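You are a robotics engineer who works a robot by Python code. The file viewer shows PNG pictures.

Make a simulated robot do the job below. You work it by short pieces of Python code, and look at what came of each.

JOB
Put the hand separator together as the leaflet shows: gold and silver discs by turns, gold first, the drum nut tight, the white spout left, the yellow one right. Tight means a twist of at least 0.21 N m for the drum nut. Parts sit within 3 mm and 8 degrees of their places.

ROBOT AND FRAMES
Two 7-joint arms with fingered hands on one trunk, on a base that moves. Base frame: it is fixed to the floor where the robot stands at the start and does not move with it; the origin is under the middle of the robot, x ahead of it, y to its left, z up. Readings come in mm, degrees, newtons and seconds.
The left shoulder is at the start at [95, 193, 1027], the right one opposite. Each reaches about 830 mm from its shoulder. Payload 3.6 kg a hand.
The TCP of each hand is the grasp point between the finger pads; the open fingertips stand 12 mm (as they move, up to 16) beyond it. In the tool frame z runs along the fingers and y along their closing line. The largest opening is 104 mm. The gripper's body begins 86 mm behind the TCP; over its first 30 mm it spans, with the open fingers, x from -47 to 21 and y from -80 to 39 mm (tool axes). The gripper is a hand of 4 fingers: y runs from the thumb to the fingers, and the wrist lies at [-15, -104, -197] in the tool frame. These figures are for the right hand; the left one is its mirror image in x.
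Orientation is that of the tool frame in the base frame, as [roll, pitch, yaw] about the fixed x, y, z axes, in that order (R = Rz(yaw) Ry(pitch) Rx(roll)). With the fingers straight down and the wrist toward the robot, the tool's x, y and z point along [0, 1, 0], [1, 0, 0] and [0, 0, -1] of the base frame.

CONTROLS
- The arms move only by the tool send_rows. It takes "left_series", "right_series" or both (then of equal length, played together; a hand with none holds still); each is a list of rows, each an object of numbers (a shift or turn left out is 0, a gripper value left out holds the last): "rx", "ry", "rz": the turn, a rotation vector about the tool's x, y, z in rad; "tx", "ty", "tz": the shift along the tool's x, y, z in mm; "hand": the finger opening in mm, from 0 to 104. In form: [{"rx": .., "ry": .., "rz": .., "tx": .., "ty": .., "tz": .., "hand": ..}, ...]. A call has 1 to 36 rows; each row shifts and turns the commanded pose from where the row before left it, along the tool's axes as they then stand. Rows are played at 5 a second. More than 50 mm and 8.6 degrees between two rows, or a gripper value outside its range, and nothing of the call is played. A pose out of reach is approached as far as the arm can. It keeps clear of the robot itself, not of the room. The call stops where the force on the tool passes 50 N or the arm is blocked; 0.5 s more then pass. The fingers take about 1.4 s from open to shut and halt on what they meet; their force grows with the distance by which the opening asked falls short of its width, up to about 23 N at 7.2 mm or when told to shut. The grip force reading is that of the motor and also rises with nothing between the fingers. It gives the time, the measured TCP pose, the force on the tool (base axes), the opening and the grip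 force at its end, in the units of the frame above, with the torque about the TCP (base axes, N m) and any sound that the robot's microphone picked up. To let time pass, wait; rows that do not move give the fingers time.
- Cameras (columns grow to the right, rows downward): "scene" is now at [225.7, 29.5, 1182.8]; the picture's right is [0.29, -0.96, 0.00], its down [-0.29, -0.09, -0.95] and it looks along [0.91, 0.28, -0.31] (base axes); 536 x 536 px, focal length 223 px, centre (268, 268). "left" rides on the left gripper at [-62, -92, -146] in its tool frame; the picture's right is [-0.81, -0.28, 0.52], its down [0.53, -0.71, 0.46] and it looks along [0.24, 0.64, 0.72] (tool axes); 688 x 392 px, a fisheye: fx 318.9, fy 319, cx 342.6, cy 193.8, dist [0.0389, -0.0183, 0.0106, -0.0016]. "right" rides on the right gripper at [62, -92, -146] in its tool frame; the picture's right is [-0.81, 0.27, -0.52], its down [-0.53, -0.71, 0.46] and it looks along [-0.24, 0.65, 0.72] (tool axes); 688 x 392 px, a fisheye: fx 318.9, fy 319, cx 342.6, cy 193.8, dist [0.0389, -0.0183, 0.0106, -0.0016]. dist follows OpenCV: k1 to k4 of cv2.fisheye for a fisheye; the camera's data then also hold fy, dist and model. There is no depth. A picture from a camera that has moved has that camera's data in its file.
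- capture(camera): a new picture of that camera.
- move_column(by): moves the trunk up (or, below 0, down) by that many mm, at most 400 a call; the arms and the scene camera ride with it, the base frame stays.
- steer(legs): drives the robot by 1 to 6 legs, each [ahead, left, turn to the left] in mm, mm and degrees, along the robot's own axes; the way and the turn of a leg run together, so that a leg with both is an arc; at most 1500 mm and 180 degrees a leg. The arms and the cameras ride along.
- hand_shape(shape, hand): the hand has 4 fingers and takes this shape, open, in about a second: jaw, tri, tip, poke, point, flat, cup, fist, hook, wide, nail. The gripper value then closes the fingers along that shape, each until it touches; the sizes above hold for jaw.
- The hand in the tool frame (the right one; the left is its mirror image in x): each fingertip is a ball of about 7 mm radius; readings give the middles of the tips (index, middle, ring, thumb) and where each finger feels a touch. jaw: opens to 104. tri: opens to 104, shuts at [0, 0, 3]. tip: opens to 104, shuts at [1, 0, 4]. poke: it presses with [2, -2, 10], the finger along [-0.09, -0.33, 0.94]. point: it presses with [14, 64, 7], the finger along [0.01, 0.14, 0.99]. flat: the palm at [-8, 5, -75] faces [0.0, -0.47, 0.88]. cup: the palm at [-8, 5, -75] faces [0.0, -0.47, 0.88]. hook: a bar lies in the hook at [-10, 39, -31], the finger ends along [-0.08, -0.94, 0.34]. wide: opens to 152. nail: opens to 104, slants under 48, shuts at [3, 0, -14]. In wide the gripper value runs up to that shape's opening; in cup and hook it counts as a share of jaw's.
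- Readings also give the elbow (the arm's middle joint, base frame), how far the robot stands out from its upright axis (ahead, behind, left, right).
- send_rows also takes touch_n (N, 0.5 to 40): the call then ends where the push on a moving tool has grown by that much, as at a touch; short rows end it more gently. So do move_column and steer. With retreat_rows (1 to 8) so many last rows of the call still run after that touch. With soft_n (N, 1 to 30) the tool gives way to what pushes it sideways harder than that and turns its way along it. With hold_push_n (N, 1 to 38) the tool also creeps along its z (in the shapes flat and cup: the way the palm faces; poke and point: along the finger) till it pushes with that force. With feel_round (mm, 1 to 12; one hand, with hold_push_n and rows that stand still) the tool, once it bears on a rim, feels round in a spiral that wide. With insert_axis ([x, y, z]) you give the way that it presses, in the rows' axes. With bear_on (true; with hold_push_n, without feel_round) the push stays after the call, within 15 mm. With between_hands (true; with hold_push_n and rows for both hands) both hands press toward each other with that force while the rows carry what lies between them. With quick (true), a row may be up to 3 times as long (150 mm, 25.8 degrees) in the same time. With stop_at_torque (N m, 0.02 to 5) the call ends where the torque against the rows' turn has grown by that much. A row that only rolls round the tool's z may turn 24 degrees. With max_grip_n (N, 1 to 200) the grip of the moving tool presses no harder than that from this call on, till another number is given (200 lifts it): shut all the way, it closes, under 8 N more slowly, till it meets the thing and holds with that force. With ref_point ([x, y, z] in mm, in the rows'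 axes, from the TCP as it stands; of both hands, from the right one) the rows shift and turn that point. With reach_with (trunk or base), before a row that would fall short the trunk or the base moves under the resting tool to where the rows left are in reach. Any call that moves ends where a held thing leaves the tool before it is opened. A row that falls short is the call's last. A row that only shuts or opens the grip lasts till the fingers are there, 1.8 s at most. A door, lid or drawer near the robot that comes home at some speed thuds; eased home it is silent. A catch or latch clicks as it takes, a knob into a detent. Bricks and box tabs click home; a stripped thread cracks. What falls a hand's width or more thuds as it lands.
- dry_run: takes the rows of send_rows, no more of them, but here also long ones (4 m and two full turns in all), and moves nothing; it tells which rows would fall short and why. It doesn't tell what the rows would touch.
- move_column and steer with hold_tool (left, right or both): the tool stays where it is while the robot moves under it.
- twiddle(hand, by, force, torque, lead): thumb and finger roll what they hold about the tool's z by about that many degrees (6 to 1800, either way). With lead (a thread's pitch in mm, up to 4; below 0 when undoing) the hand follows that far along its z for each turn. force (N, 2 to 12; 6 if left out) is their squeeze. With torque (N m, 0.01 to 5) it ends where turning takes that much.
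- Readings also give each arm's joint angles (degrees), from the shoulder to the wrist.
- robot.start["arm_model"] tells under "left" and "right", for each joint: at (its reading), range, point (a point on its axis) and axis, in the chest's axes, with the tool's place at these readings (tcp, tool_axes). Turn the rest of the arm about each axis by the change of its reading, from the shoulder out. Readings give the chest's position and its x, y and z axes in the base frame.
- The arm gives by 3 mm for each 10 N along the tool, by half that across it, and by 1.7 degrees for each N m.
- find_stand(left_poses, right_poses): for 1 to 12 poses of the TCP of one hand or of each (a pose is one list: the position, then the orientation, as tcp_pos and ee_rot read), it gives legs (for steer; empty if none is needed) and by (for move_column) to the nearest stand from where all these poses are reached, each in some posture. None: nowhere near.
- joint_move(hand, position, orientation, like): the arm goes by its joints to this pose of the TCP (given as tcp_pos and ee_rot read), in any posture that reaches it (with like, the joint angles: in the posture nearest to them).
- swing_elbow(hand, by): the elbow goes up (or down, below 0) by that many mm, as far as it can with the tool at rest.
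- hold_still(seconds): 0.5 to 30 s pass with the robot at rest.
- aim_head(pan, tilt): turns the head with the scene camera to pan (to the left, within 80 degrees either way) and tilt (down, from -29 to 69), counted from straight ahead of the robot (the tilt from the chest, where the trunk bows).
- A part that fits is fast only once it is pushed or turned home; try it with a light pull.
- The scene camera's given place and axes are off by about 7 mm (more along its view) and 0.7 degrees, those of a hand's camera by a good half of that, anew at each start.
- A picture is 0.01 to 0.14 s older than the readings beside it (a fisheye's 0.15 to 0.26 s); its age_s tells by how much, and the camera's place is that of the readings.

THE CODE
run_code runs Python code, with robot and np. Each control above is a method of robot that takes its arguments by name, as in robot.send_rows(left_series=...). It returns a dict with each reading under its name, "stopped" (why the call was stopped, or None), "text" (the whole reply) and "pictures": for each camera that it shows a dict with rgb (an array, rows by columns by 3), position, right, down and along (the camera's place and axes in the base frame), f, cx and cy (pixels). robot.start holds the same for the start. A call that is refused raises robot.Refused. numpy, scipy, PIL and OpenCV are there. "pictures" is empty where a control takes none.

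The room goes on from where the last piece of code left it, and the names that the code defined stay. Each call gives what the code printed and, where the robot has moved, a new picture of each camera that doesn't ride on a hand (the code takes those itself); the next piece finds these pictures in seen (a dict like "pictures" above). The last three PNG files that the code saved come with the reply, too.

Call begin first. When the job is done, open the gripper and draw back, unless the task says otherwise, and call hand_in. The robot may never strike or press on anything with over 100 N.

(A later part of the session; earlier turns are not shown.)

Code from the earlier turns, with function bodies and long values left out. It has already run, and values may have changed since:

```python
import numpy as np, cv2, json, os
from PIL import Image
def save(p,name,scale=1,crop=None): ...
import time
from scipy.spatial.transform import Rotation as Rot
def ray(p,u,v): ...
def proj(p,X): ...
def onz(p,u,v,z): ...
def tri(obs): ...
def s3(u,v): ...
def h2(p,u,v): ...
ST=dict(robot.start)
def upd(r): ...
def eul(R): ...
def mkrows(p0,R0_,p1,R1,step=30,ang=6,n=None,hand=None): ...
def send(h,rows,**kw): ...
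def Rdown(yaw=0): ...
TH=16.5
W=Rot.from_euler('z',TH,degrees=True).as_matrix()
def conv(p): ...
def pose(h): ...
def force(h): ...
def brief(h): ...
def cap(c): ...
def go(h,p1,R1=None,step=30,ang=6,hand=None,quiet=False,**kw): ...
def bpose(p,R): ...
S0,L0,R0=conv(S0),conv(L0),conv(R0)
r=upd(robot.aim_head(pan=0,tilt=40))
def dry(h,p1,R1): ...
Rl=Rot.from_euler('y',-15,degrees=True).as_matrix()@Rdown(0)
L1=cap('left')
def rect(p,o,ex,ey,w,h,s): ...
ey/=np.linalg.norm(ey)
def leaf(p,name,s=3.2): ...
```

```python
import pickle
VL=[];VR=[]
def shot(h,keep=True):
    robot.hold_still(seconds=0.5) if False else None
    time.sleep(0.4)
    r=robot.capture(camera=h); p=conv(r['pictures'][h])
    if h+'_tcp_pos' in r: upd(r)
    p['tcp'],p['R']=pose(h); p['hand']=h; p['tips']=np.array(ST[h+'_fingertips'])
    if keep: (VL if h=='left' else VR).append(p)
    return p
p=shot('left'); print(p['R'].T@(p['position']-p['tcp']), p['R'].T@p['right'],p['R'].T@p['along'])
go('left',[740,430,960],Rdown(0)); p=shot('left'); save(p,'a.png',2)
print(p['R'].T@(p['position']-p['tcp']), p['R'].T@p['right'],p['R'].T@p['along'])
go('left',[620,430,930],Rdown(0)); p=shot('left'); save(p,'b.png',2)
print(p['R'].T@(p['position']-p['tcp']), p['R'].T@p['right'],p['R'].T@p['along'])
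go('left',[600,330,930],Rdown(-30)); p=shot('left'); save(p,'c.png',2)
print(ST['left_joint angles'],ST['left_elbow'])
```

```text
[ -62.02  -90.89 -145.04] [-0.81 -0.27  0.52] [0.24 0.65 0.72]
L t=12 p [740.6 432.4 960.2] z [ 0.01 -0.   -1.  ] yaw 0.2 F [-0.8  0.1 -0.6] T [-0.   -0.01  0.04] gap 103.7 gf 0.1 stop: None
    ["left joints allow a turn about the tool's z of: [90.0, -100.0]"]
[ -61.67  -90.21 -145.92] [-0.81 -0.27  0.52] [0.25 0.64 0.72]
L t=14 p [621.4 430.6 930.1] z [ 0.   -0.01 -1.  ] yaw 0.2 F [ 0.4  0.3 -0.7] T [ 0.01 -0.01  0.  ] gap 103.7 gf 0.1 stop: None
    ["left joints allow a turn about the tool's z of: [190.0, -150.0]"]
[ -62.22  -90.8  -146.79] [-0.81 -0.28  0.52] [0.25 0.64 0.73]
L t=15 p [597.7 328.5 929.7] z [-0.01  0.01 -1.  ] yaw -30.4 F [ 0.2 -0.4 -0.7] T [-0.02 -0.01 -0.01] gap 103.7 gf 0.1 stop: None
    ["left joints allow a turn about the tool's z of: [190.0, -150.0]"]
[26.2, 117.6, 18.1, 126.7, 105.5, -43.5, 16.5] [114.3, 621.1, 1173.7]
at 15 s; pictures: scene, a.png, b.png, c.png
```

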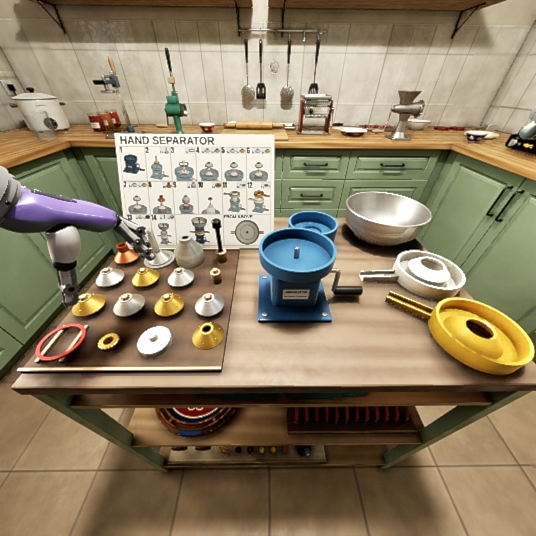

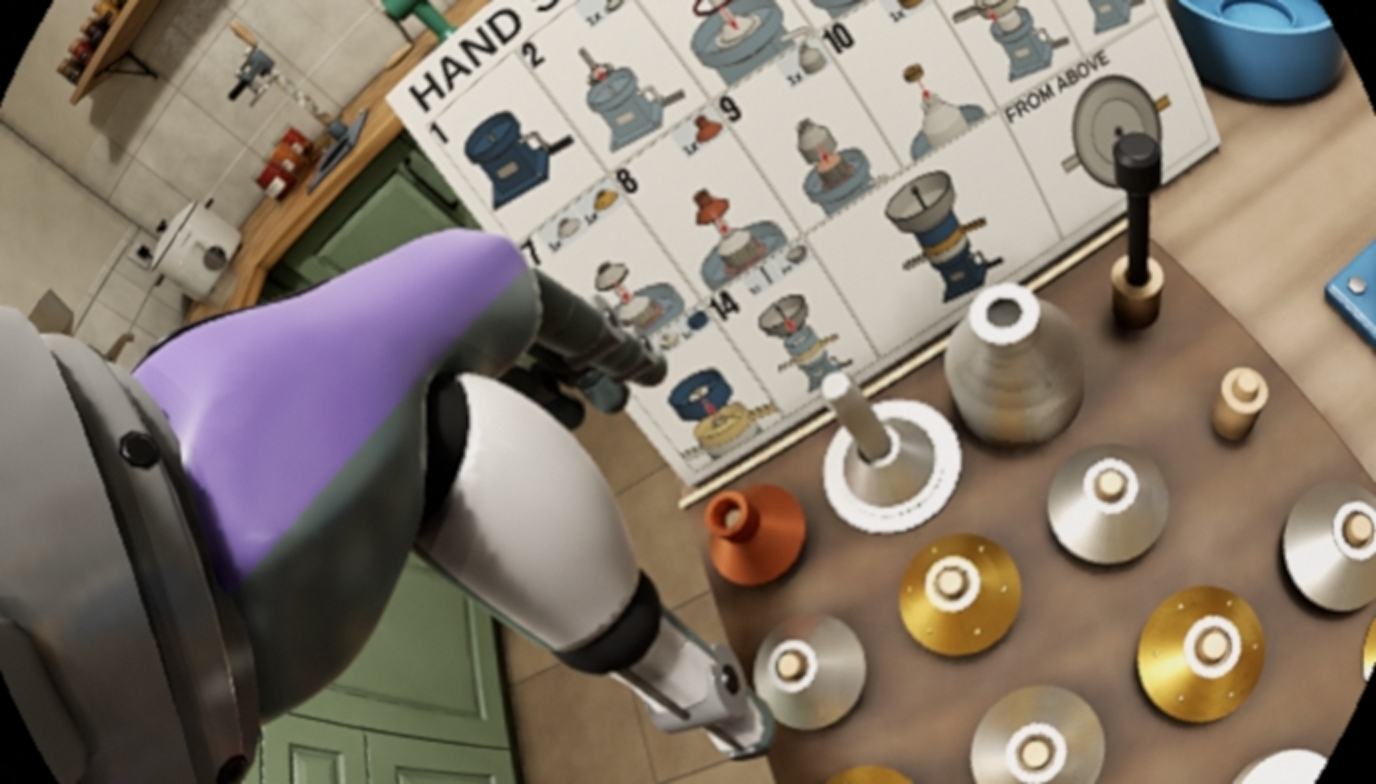

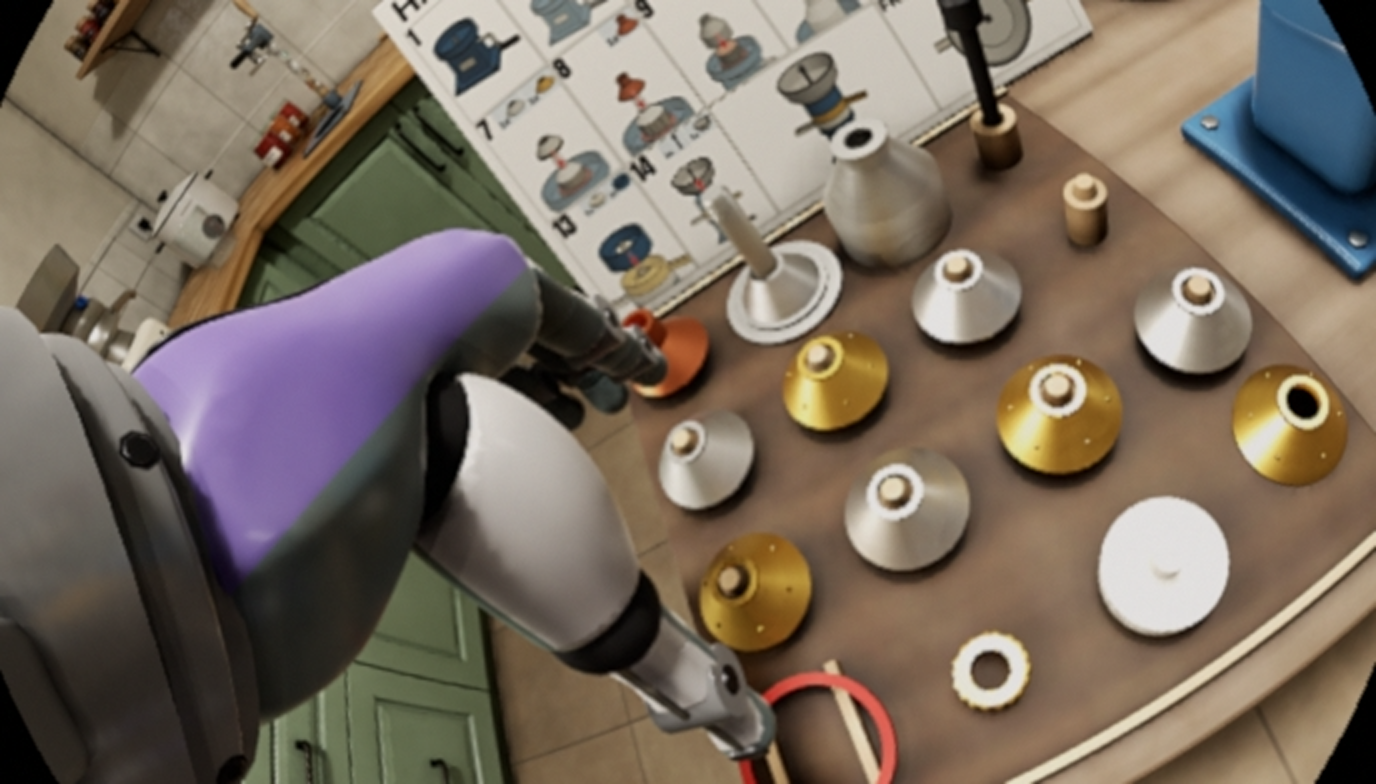

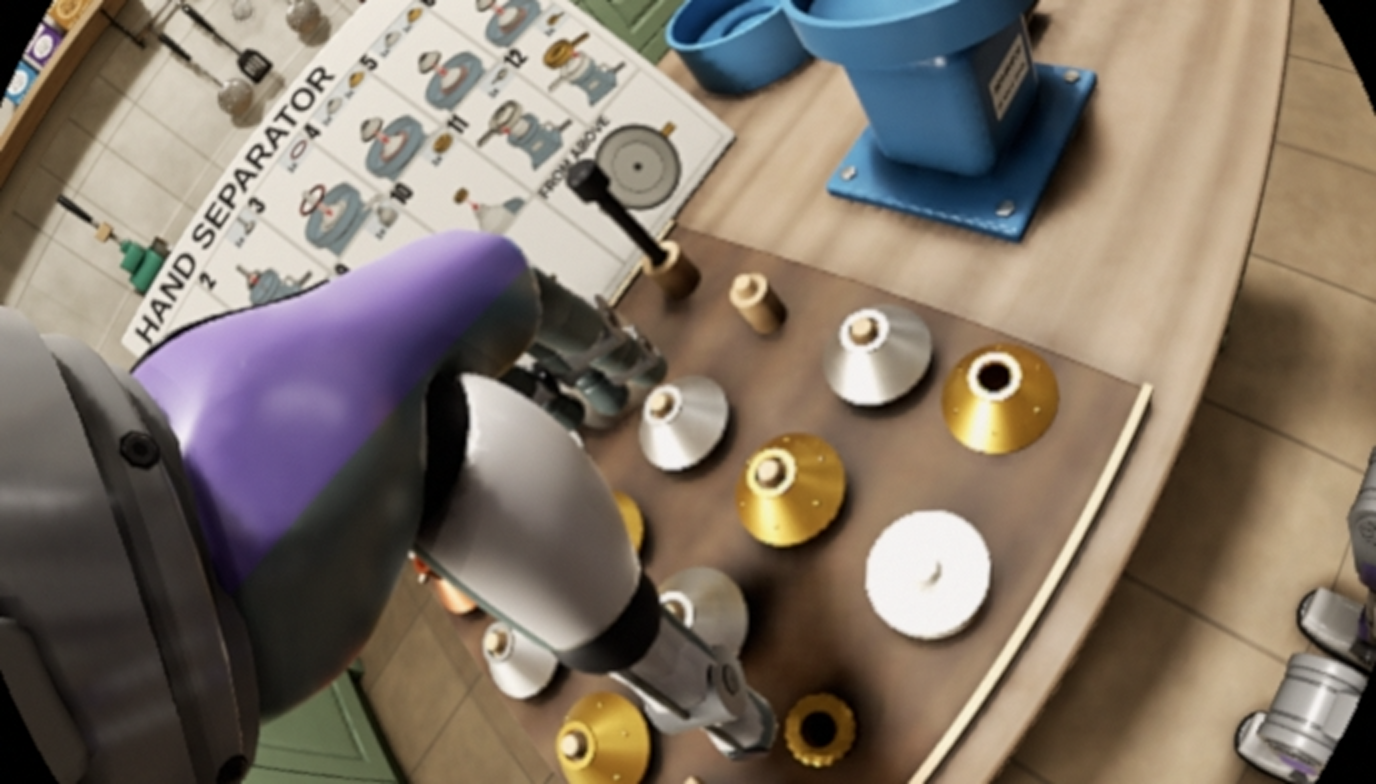

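```python
def shot(h,keep=True,wait=0.5):
    if wait: upd(robot.hold_still(seconds=wait))
    r=robot.capture(camera=h); p=conv(r['pictures'][h])
    p['tcp'],p['R']=pose(h); p['hand']=h; p['tips']=np.array(ST[h+'_fingertips'])
    if keep: (VL if h=='left' else VR).append(p)
    return p
def mount(p):
    C=np.stack([p['right'],p['down'],p['along']],1)
    return p['R'].T@(p['position']-p['tcp']), p['R'].T@C
def Rt(yaw,pitch=0,roll=0):
    # fingers down at heading yaw; pitch>0 tips fingers along the heading; roll>0 tips them to the left
    return Rot.from_euler('z',yaw,degrees=True).as_matrix()@Rot.from_euler('xy',[roll,-pitch],degrees=True).as_matrix()@Rdown(0)
np.set_printoptions(precision=4,suppress=True,linewidth=150)
VL.clear()
for P,R in [([600,330,930],Rt(-30)),([600,400,940],Rt(25)),([680,480,960],Rt(-15,15)),([700,360,970],Rt(10,0,-15)),([700,450,980],Rt(-60,0,0)),([620,480,950],Rt(-40,10,10)),([650,300,1000],Rt(0,-10,0))]:
    go('left',P,R); p=shot('left'); print(mount(p)[0],mount(p)[1][:,2])
print(ST['left_joint angles'],ST['left_elbow'])
save(VL[1],'a.png',2);save(VL[4],'b.png',2);save(VL[6],'c.png',2)
```

```text
L t=16 p [600.5 329.3 931. ] z [-0.006 -0.    -1.   ] yaw -29.8 F [ 1.1 -0.1  0. ] T [-0.02  0.01  0.02] gap 103.7 gf 0.1 stop: None
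    ["left joints allow a turn about the tool's z of: [190.0, -150.0]"]
[ -61.1972  -91.4352 -145.7105] [0.2421 0.6443 0.7255]
L t=18 p [600.1 401.5 937.6] z [ 0.009  0.001 -1.   ] yaw 25.0 F [ 0.2 -0.2  0.4] T [-0.04  0.    0.03] gap 103.7 gf 0.1 stop: None
    ["left joints allow a turn about the tool's z of: [230.0, -110.0]"]
[ -60.9651  -90.6017 -146.79  ] [0.2426 0.6439 0.7256]
L t=21 p [678.4 479.5 960.7] z [ 0.25  -0.074 -0.965] yaw -15.0 F [1.1 1.  0.2] T [0.02 0.02 0.02] gap 103.7 gf 0.1 stop: None
    ["left joints allow a turn about the tool's z of: [160.0, -180.0]"]
[ -60.1022  -92.5791 -144.3857] [0.2439 0.6443 0.7248]
L t=23 p [700.5 360.  968.6] z [ 0.047 -0.249 -0.967] yaw 10.2 F [0.2 0.2 0.7] T [-0.03 -0.02 -0.03] gap 103.7 gf 0.1 stop: None
    ["left joints allow a turn about the tool's z of: [140.0, -110.0]"]
[ -62.3089  -91.1559 -148.551 ] [0.2441 0.6436 0.7254]
L t=26 p [702.6 448.6 981.6] z [-0.003 -0.008 -1.   ] yaw -60.3 F [-0.1 -0.6  1.1] T [-0.01  0.01  0.  ] gap 103.7 gf 0.1 stop: None
    ["left joints allow a turn about the tool's z of: [40.0, -170.0]"]
[ -62.4531  -92.9053 -145.356 ] [0.2418 0.6427 0.7269]
L t=28 p [619.5 481.8 949.5] z [ 0.245  0.031 -0.969] yaw -40.1 F [-0.  -0.7  0.3] T [-0.01  0.   -0.01] gap 103.7 gf 0.1 stop: None
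    ["left joints allow a turn about the tool's z of: [160.0, -190.0]"]
[ -62.1509  -91.9818 -146.74  ] [0.2437 0.6424 0.7266]
L t=31 p [ 650.1  300.7 1002.8] z [-0.174 -0.001 -0.985] yaw 0.4 F [0.4 0.1 0. ] T [ 0.02 -0.02  0.01] gap 103.7 gf 0.1 stop: None
    ["left joints allow a turn about the tool's z of: [130.0, -60.0]"]
[ -62.7326  -91.7027 -142.9531] [0.2418 0.6434 0.7264]
[7.6, 133.3, 45.9, 108.2, 107.1, -67.2, 50.1] [204.7, 584.4, 1220.3]
at 31 s; pictures: scene, a.png, b.png, c.png
```

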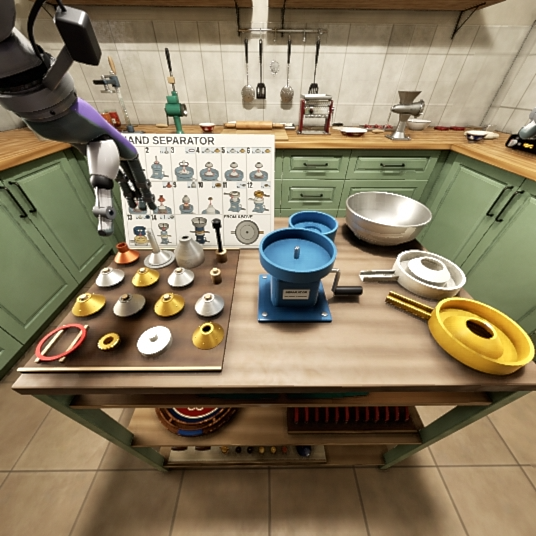

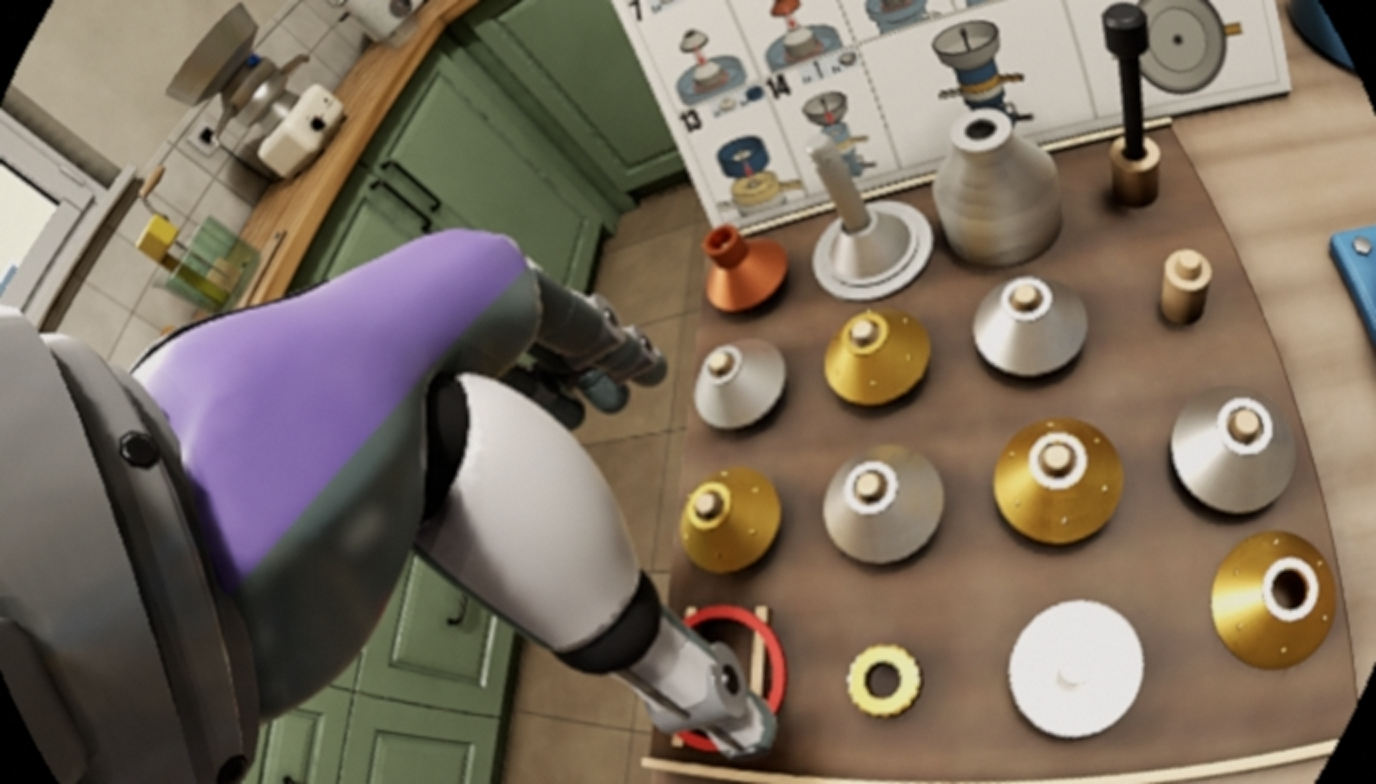

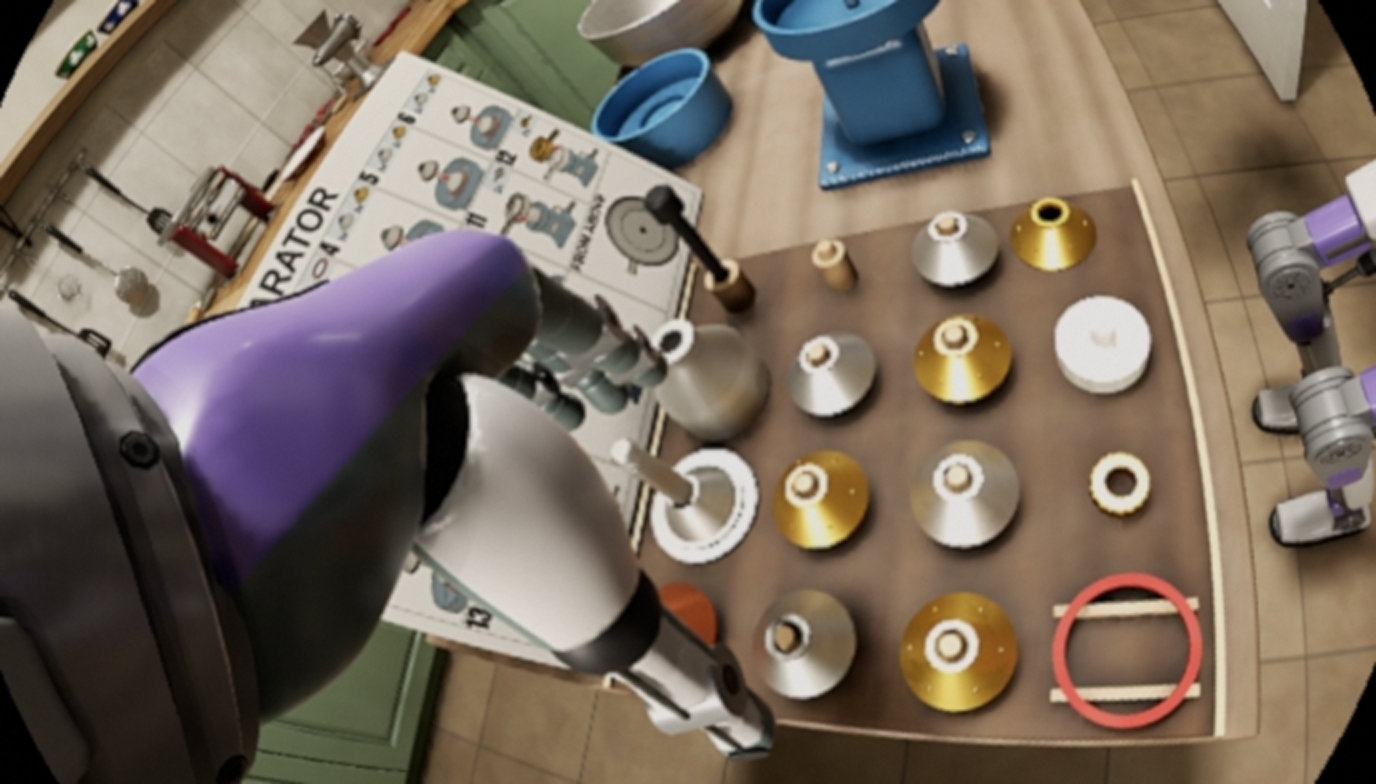

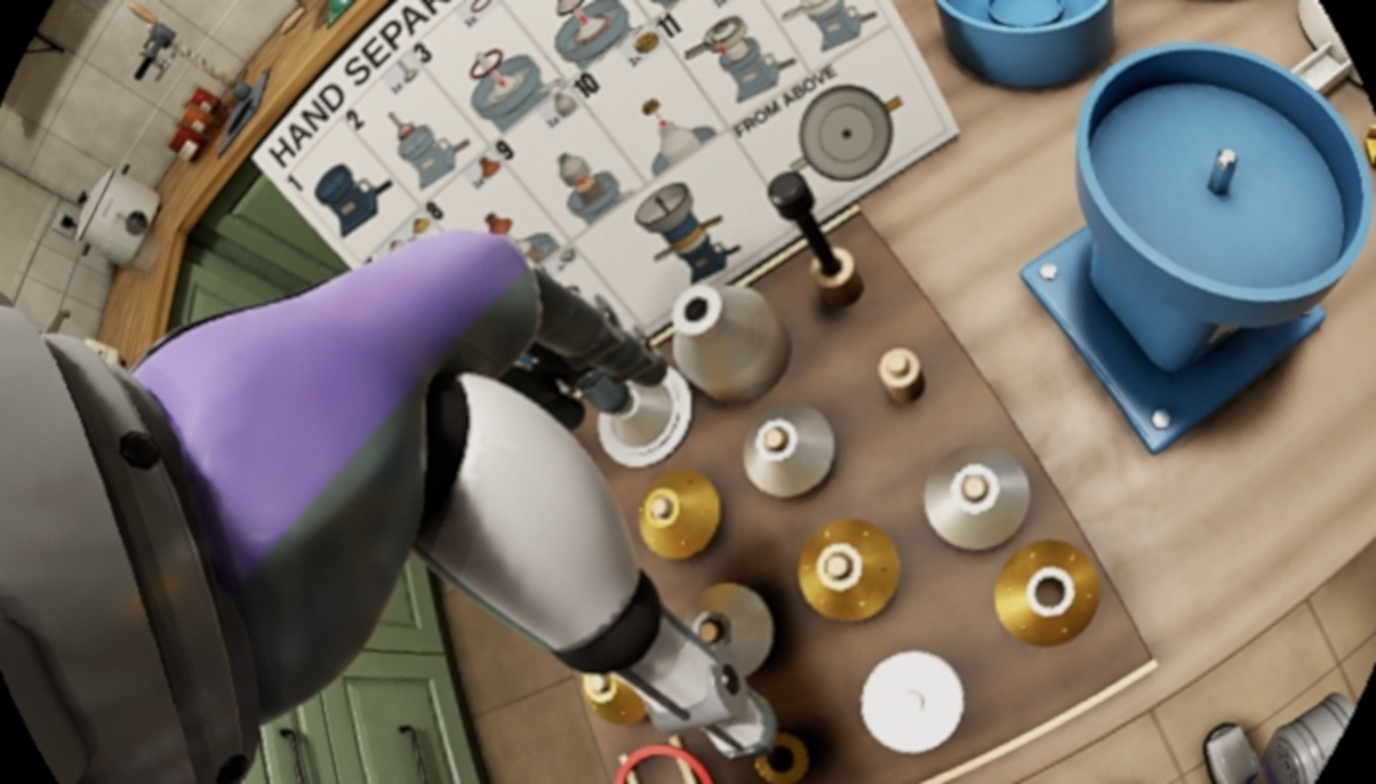

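```python
ps=[]
for i in range(6):
    p=shot('left',keep=False,wait=0.5 if i<4 else 1.5); ps.append(p)
    g=cv2.cvtColor(p['rgb'],cv2.COLOR_RGB2GRAY).astype(np.float32)[0:200,300:650]
    g0=cv2.cvtColor(ps[0]['rgb'],cv2.COLOR_RGB2GRAY).astype(np.float32)[0:200,300:650]
    print(p['tcp'].round(1),ST['left_ee_rot'],p['position'].round(1),p['along'],np.round(cv2.phaseCorrelate(g0,g)[0],2),ST['chest position'])
print(robot.capture(camera='left').keys())
```

```text
[ 650.   301.3 1002.8] [-170.1, 0.1, 106.8] [ 584.5  238.5 1159.5] [ 0.5079  0.2429 -0.8265] [0. 0.] [173.2, 154.2, 1039.0]
[ 650.   301.3 1002.8] [-170.1, 0.1, 106.8] [ 584.5  238.6 1159.4] [ 0.5078  0.243  -0.8265] [ 0.04 -0.03] [173.2, 154.2, 1039.0]
[ 650.   301.3 1002.8] [-170.1, 0.1, 106.8] [ 584.5  238.6 1159.4] [ 0.5078  0.243  -0.8265] [ 0.02 -0.05] [173.2, 154.2, 1039.0]
[ 650.   301.3 1002.8] [-170.1, 0.1, 106.8] [ 584.5  238.5 1159.4] [ 0.5078  0.243  -0.8265] [ 0.03 -0.05] [173.2, 154.2, 1039.0]
[ 650.   301.3 1002.8] [-170.1, 0.1, 106.8] [ 584.5  238.5 1159.4] [ 0.5078  0.243  -0.8265] [ 0.01 -0.05] [173.2, 154.2, 1039.0]
[ 650.   301.3 1002.8] [-170.1, 0.1, 106.8] [ 584.5  238.6 1159.4] [ 0.5078  0.243  -0.8265] [ 0.03 -0.03] [173.2, 154.2, 1039.0]
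dict_keys(['stopped', 'text', 'taken', 'pictures'])
at 36 s; pictures: scene
```

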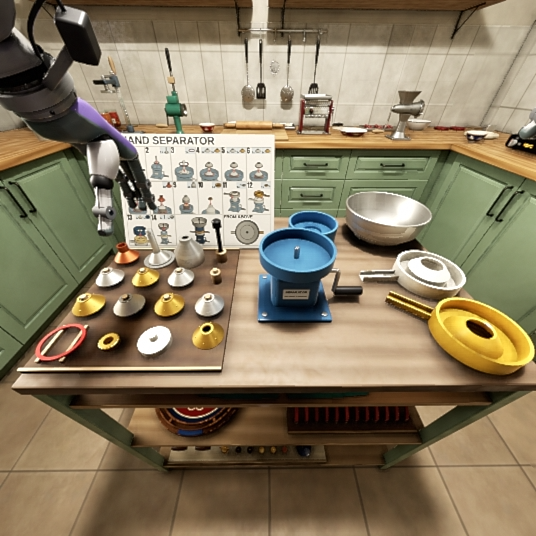

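```python
from scipy.optimize import least_squares
from scipy.sparse import lil_matrix
def rays_cam(p,uv):
    uv=np.atleast_2d(np.array(uv,float))
    if p.get('model')=='fisheye':
        x=(uv[:,0]-p['cx'])/p['f']; y=(uv[:,1]-p['cy'])/p['fy']; td=np.hypot(x,y); k=p['dist']; t=td.copy()
        for i in range(10):
            t=t-(t*(1+k[0]*t**2+k[1]*t**4+k[2]*t**6+k[3]*t**8)-td)/(1+3*k[0]*t**2+5*k[1]*t**4+7*k[2]*t**6+9*k[3]*t**8)
        s=np.sin(t)/np.maximum(td,1e-9); return np.stack([x*s,y*s,np.cos(t)],1)
    d=np.stack([(uv[:,0]-p['cx'])/p['f'],(uv[:,1]-p['cy'])/p['f'],np.ones(len(uv))],1); return d/np.linalg.norm(d,axis=1)[:,None]
def Cm(p):
    C=np.stack([p['right'],p['down'],p['along']],1); u,s,vt=np.linalg.svd(C); return u@vt
maskL=np.full((392,688),255,np.uint8)
cv2.fillPoly(maskL,[np.array([[0,145],[70,165],[225,108],[265,112],[340,170],[340,215],[315,215],[335,295],[395,350],[395,391],[0,391]])],0)
maskR=maskL[:,::-1].copy()
sift=cv2.SIFT_create(contrastThreshold=0.02)
def feats(p):
    if 'kp' not in p:
        g=cv2.resize(cv2.cvtColor(p['rgb'],cv2.COLOR_RGB2GRAY),None,fx=2,fy=2,interpolation=cv2.INTER_CUBIC)
        m=None
        if p.get('hand'): m=cv2.resize(maskL if p['hand']=='left' else maskR,None,fx=2,fy=2,interpolation=cv2.INTER_NEAREST)
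        k,d=sift.detectAndCompute(g,m)
        p['kp']=(np.array([x.pt for x in k])-0.25+.5)/2-.5;p['de']=d
    return p['kp'],p['de']
def pairs(V,thr=0.02,maxd=2500):
    out=[];bf=cv2.BFMatcher()
    for i in range(len(V)):
        for j in range(i+1,len(V)):
            k1,d1=feats(V[i]);k2,d2=feats(V[j])
            m=[(a.queryIdx,a.trainIdx) for a,b in bf.knnMatch(d1,d2,k=2) if a.distance<0.7*b.distance]
            if not m: continue
            m=np.array(m)
            r1=rays_cam(V[i],k1[m[:,0]]);r2=rays_cam(V[j],k2[m[:,1]])
            w1=r1@Cm(V[i]).T;w2=r2@Cm(V[j]).T;b=V[j]['position']-V[i]['position']
            n=np.cross(b,w1);n/=np.linalg.norm(n,axis=1)[:,None]
            ok=np.abs((n*w2).sum(1))<thr*2
            out.append((i,j,r1[ok],r2[ok]))
    return out
def epi(poses,PR):
    res=[]
    for i,j,r1,r2 in PR:
        w1=r1@poses[i][1].T;w2=r2@poses[j][1].T;b=poses[j][0]-poses[i][0];b=b/np.linalg.norm(b)
        n1=np.cross(b,w1);n2=np.cross(b,w2)
        res.append((n1*w2).sum(1)/np.sqrt((n1**2).sum(1)+(n2**2).sum(1))*319)
    return np.concatenate(res)
def calib(V,PR,src='cam'):
    if src=='cam': base=[(p['position'],Cm(p)) for p in V]
    else:
        t=np.mean([mount(p)[0] for p in V],0);M=Rot.from_matrix([mount(p)[1] for p in V]).mean().as_matrix()
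        base=[(p['tcp']+p['R']@t,p['R']@M) for p in V]
    f=lambda x:np.concatenate([epi([(o+C@x[:3],C@Rot.from_rotvec(x[3:6]/100).as_matrix()) for o,C in base],PR),x[:3]/30])
    s=least_squares(f,np.zeros(6),loss='cauchy',f_scale=0.3)
    print(src,s.x,'median px',np.median(np.abs(f(np.zeros(6)))),'->',np.median(np.abs(s.fun)),len(s.fun), 'sd',np.sqrt(np.diag(np.linalg.inv(s.jac.T@s.jac)))*.3)
    return s.x
PR=pairs(VL); xL=calib(VL,PR,'cam'); calib(VL,PR,'tcp')
```

```text
cam [-6.148  -6.2487 -3.624  -0.8821  0.0785 -1.6927] median px 0.6905588910930226 -> 0.489685386718806 3105 sd [0.3643 0.2484 0.2892 0.0481 0.0515 0.0473]
tcp [11.2545 -2.0642 10.6191  0.2202 -0.0156  0.2253] median px 0.8389074127713396 -> 0.3486409166936951 3105 sd [0.3052 0.247  0.2367 0.0463 0.0526 0.0421]
at 36 s; pictures: none, as the robot has not moved
```

```python
def calib2(V,PR,sp=1.5,sr=0.2,verbose=True):
    n=len(V)
    base=[(p['position'],Cm(p)) for p in V]
    def poses(x):
        out=[]
        for i,(o,C) in enumerate(base):
            y=x[6+6*i:12+6*i]
            out.append((o+C@x[:3]+y[:3],Rot.from_rotvec(np.radians(y[3:])).as_matrix()@C@Rot.from_rotvec(np.radians(x[3:6])).as_matrix()))
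        return out
    def f(x):
        e=epi(poses(x),PR)/0.3
        e=np.sign(e)*np.sqrt(np.log1p(e**2))
        y=x[6:].reshape(-1,6)
        return np.concatenate([e,x[:3]/3,x[3:6]/0.4,(y[:,:3]/sp).ravel(),(y[:,3:]/sr).ravel()])
    s=least_squares(f,np.zeros(6+6*n))
    P=poses(s.x)
    print('mount',s.x[:6],'sd',np.sqrt(np.diag(np.linalg.inv(s.jac.T@s.jac)))[:6],'med px',np.median(np.abs(epi(P,PR))))
    if verbose:
        print(s.x[6:].reshape(-1,6).round(2))
    return s.x,P
x,P=calib2(VL,PR)
for p,(o,C) in zip(VL,P):
    print((p['R'].T@(o-p['tcp'])).round(2),Rot.from_matrix(p['R'].T@C).as_euler('xyz',degrees=True).round(2),'| given',mount(p)[0].round(2),Rot.from_matrix(mount(p)[1]).as_euler('xyz',degrees=True).round(2))
```

```text
mount [ 1.3401 -2.4496  3.0191 -0.0354  0.0845 -0.393 ] sd [1.6283 1.5485 2.1779 0.1823 0.1686 0.2119] med px 0.1224628665973064
[[-1.73  0.64  0.31  0.04 -0.04  0.04]
 [ 0.05  1.47 -1.45 -0.09 -0.02 -0.03]
 [ 1.37 -0.92  1.19  0.02  0.09 -0.09]
 [ 0.29 -0.41 -1.84 -0.03 -0.03 -0.02]
 [ 0.04  0.32  0.83 -0.06  0.06 -0.02]
 [-0.14 -0.9  -0.58 -0.01 -0.03  0.06]
 [ 0.12 -0.21  1.54  0.11 -0.04  0.1 ]]
[ -63.17  -89.94 -144.24] [  32.19  -30.9  -161.43] | given [ -61.2   -91.44 -145.71] [  32.06  -31.12 -161.06]
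[ -61.31  -86.62 -143.57] [  32.24  -30.71 -161.5 ] | given [ -60.97  -90.6  -146.79] [  32.09  -31.08 -161.18]
[ -62.29  -87.44 -143.36] [  32.2   -30.78 -161.51] | given [ -60.1   -92.58 -144.39] [  32.15  -31.12 -161.3 ]
[ -63.93  -87.61 -144.89] [  32.29  -30.76 -161.68] | given [ -62.31  -91.16 -148.55] [  32.13  -31.07 -161.35]
[ -63.92  -89.84 -144.41] [  32.17  -30.68 -161.42] | given [ -62.45  -92.91 -145.36] [  31.97  -31.03 -161.07]
[ -64.69  -88.3  -144.46] [  32.05  -30.9  -161.46] | given [ -62.15  -91.98 -146.74] [  31.9   -31.15 -161.06]
[ -64.61  -88.54 -142.72] [  32.14  -30.9  -161.49] | given [ -62.73  -91.7  -142.95] [  31.99  -31.08 -161.02]
at 36 s; pictures: none, as the robot has not moved
```

```python
cands=[([660,300,1010],Rt(50)),([680,260,1030],Rt(85)),([700,330,1010],Rt(30,25,0)),([700,400,1000],Rt(0,35,0)),([650,420,1000],Rt(-45,0,30)),([680,400,1000],Rt(-90,0,0)),([700,350,1010],Rt(-115,0,0)),([640,330,1010],Rt(-60,-15,-20)),([660,300,1020],Rt(-10,0,-30))]
for P_,R in cands:
    d=dry('left',P_,R)
    if not d[0].startswith('every'): print('skip',P_,d); continue
    go('left',P_,R); p=shot('left'); print(ST['left_joint angles'],ST['left_elbow'])
save(VL[-1],'a.png',2);save(VL[8],'b.png',2)
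```

```text
L t=39 p [ 659.9  298.5 1007.3] z [-0.004 -0.002 -1.   ] yaw 50.0 F [-0.8 -0.2  0.3] T [0.01 0.02 0.03] gap 103.7 gf 0.1 stop: None
    ["left joints allow a turn about the tool's z of: [190.0, -20.0]"]
[-1.3, 143.0, 56.7, 108.0, 93.7, -93.5, 107.8] [257.5, 554.6, 1226.3]
skip [680, 260, 1030] ['left hand would fall short: row 4, 5, 6 (row 4: joint 2, 6 at its end (1 is at the shoulder); short by 8.0 mm and 6.0 degrees; another posture of the arm reaches the last pose; with reach_with the robot looks for a place from which the rows are in reach)', 'left fingertips at the last pose, as now bent (base frame): [[572.0, 500.0, 1028.0], [555.0, 498.0, 1027.0], [538.0, 495.0, 1030.0], [589.0, 384.0, 1029.0]]']
L t=41 p [ 701.   329.6 1008.3] z [ 0.372  0.21  -0.904] yaw 30.0 F [-0.   0.3 -0.1] T [-0.01  0.    0.01] gap 103.7 gf 0.0 stop: None
    ["left joints allow a turn about the tool's z of: [190.0, -50.0]"]
[1.0, 136.1, 49.2, 124.2, 59.7, -83.9, 106.1] [233.1, 579.5, 1212.2]
L t=43 p [ 699.   401.6 1000.4] z [ 0.571  0.001 -0.821] yaw -0.1 F [-0.6  0.9  0.3] T [0.01 0.02 0.04] gap 103.7 gf 0.0 stop: None
    ["left joints allow a turn about the tool's z of: [210.0, -110.0]"]
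[11.7, 97.6, 37.4, 129.6, 42.1, -50.1, 66.8] [96.2, 651.5, 1071.1]
L t=46 p [ 650.1  418.8 1000.3] z [ 0.354  0.355 -0.865] yaw -44.9 F [ 0.7  0.1 -0.1] T [ 0.01 -0.    0.04] gap 103.7 gf 0.0 stop: None
    ["left joints allow a turn about the tool's z of: [170.0, -160.0]"]
[21.6, 105.2, 36.5, 119.4, 90.4, -59.6, -11.8] [103.8, 643.2, 1117.8]
L t=48 p [ 679.9  400.7 1001.8] z [-0.005  0.002 -1.   ] yaw -90.2 F [-0.1  0.4 -0.6] T [-0.01  0.01 -0.02] gap 103.7 gf 0.0 stop: None
    ["left joints allow a turn about the tool's z of: [30.0, -190.0]"]
[-13.7, 129.6, 53.5, 63.6, 149.7, -91.6, -79.5] [246.6, 608.6, 1152.0]
L t=50 p [ 699.3  347.7 1008.8] z [-0.001 -0.005 -1.   ] yaw -115.1 F [-1.1  0.3 -0.3] T [ 0.   -0.02  0.  ] gap 103.7 gf 0.1 stop: None
    ["left joints allow a turn about the tool's z of: [0.0, -200.0]"]
[-25.3, 144.3, 65.5, 45.5, 148.7, -108.8, -97.3] [323.9, 566.3, 1142.0]
L t=53 p [ 640.1  332.2 1011. ] z [-0.413  0.038 -0.91 ] yaw -60.0 F [-0.1  1.  -0.5] T [ 0.03 -0.01  0.04] gap 103.7 gf 0.1 stop: None
    ["left joints allow a turn about the tool's z of: [40.0, -110.0]"]
[-13.3, 131.1, 59.3, 76.9, 141.0, -87.8, -26.7] [249.7, 607.2, 1162.2]
L t=56 p [ 659.2  298.7 1019.1] z [-0.089 -0.487 -0.869] yaw -10.2 F [0.6 0.7 0. ] T [-0.02 -0.   -0.02] gap 103.7 gf 0.0 stop: None
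    ["left joints allow a turn about the tool's z of: [120.0, -120.0]"]
[4.1, 114.0, 47.4, 107.1, 121.4, -50.3, 31.9] [154.1, 634.5, 1143.8]
at 57 s; pictures: scene, a.png, b.png
```

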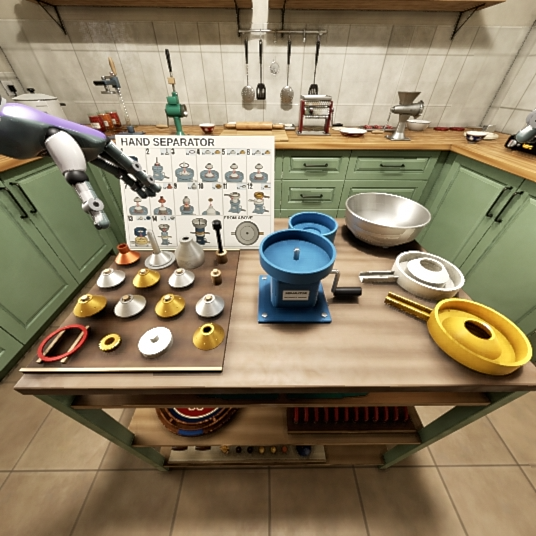

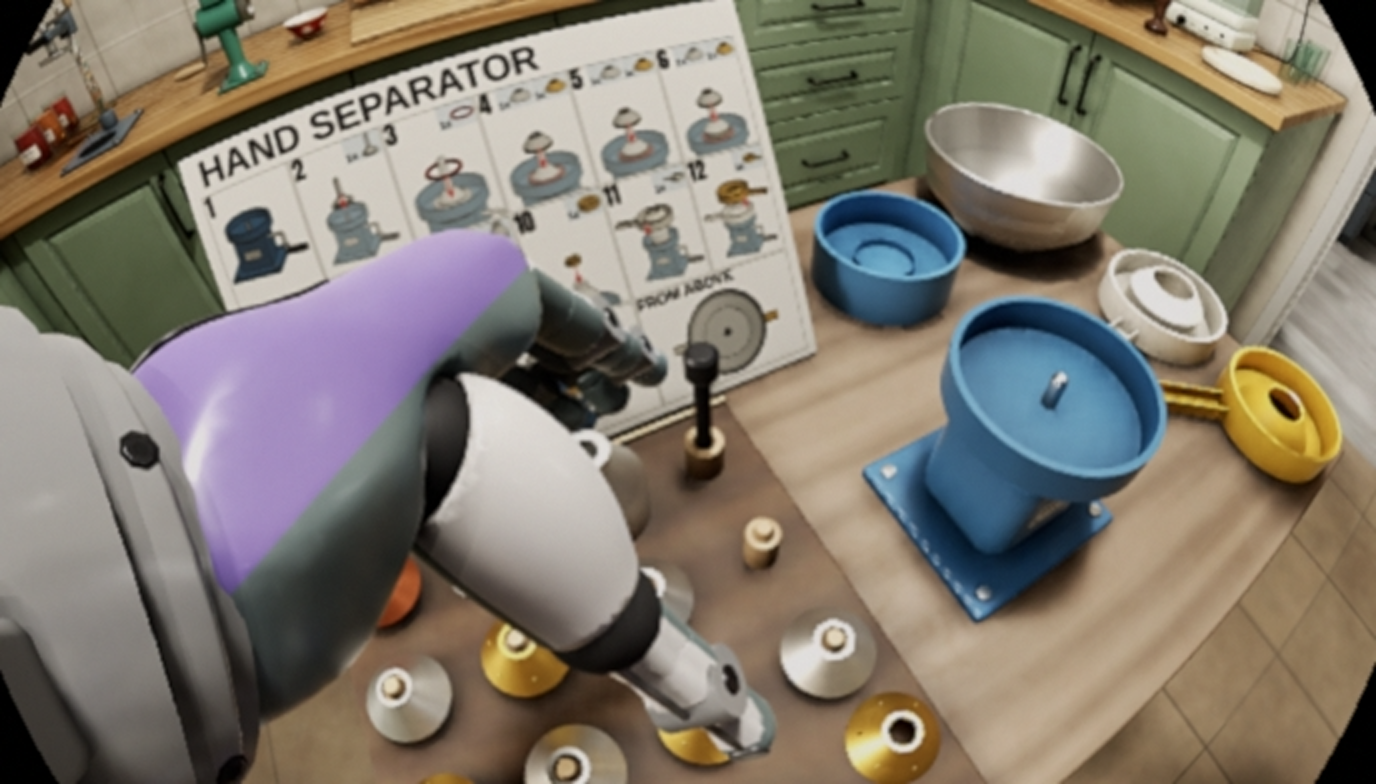

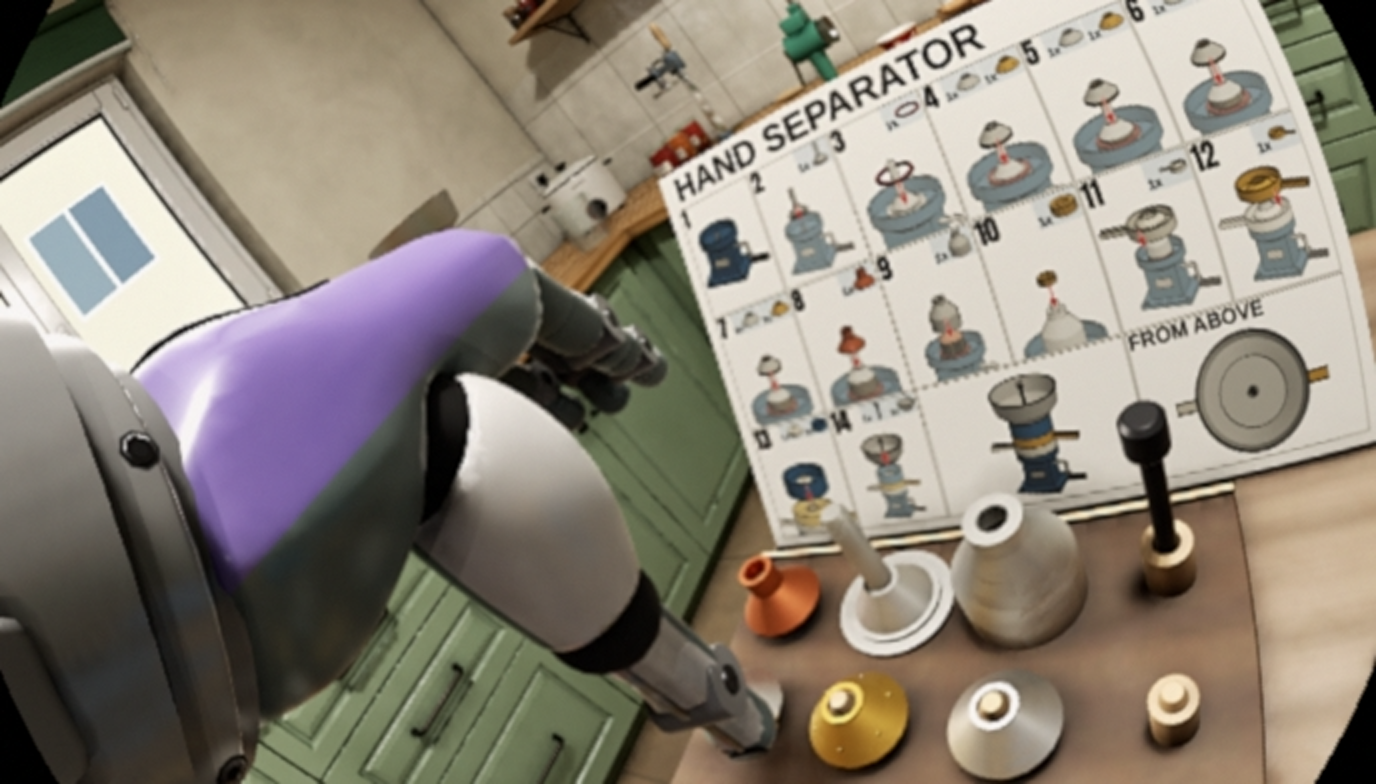

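```python
def tour(h,cands):
    for P_,R in cands:
        d=dry(h,P_,R)
        if not d[0].startswith('every'): print('skip',P_,d[0]); continue
        go(h,P_,R,quiet=True); p=shot(h); print(p['tcp'].round(0),ST[h+'_joint angles'],(W.T@ST[h+'_elbow']).round(0),ST['stopped'])
tour('left',[([690,140,1030],Rt(-20)),([690,60,1000],Rt(-30)),([690,60,990],Rt(-70)),([680,120,990],Rt(-45,15))])
save(VL[-3],'a.png',2);save(VL[-2],'b.png',2);save(VL[-1],'c.png',2)
```

```text
[ 691.  139. 1030.] [-14.9, 146.7, 76.6, 99.4, 95.6, -67.7, 49.0] [ 450.  436. 1193.] None
skip [690, 60, 1000] left hand would fall short: row 1, 2, 3 (row 1: joint 2 at its end (1 is at the shoulder); short by 19.0 mm and 2.0 degrees; another posture of the arm reaches the last pose; with reach_with the robot looks for a place from which the rows are in reach)
skip [690, 60, 990] left hand would fall short: row 4, 5, 6, 7, 8, 9 (row 4: joint 2 at its end (1 is at the shoulder); short by 11.0 mm and 6.0 degrees; another posture of the arm reaches the last pose; with reach_with the robot looks for a place from which the rows are in reach)
[679. 122. 989.] [-24.9, 134.4, 79.3, 113.2, 87.2, -44.6, 32.0] [ 444.  493. 1135.] None
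at 62 s; pictures: scene, a.png, b.png, c.png
```

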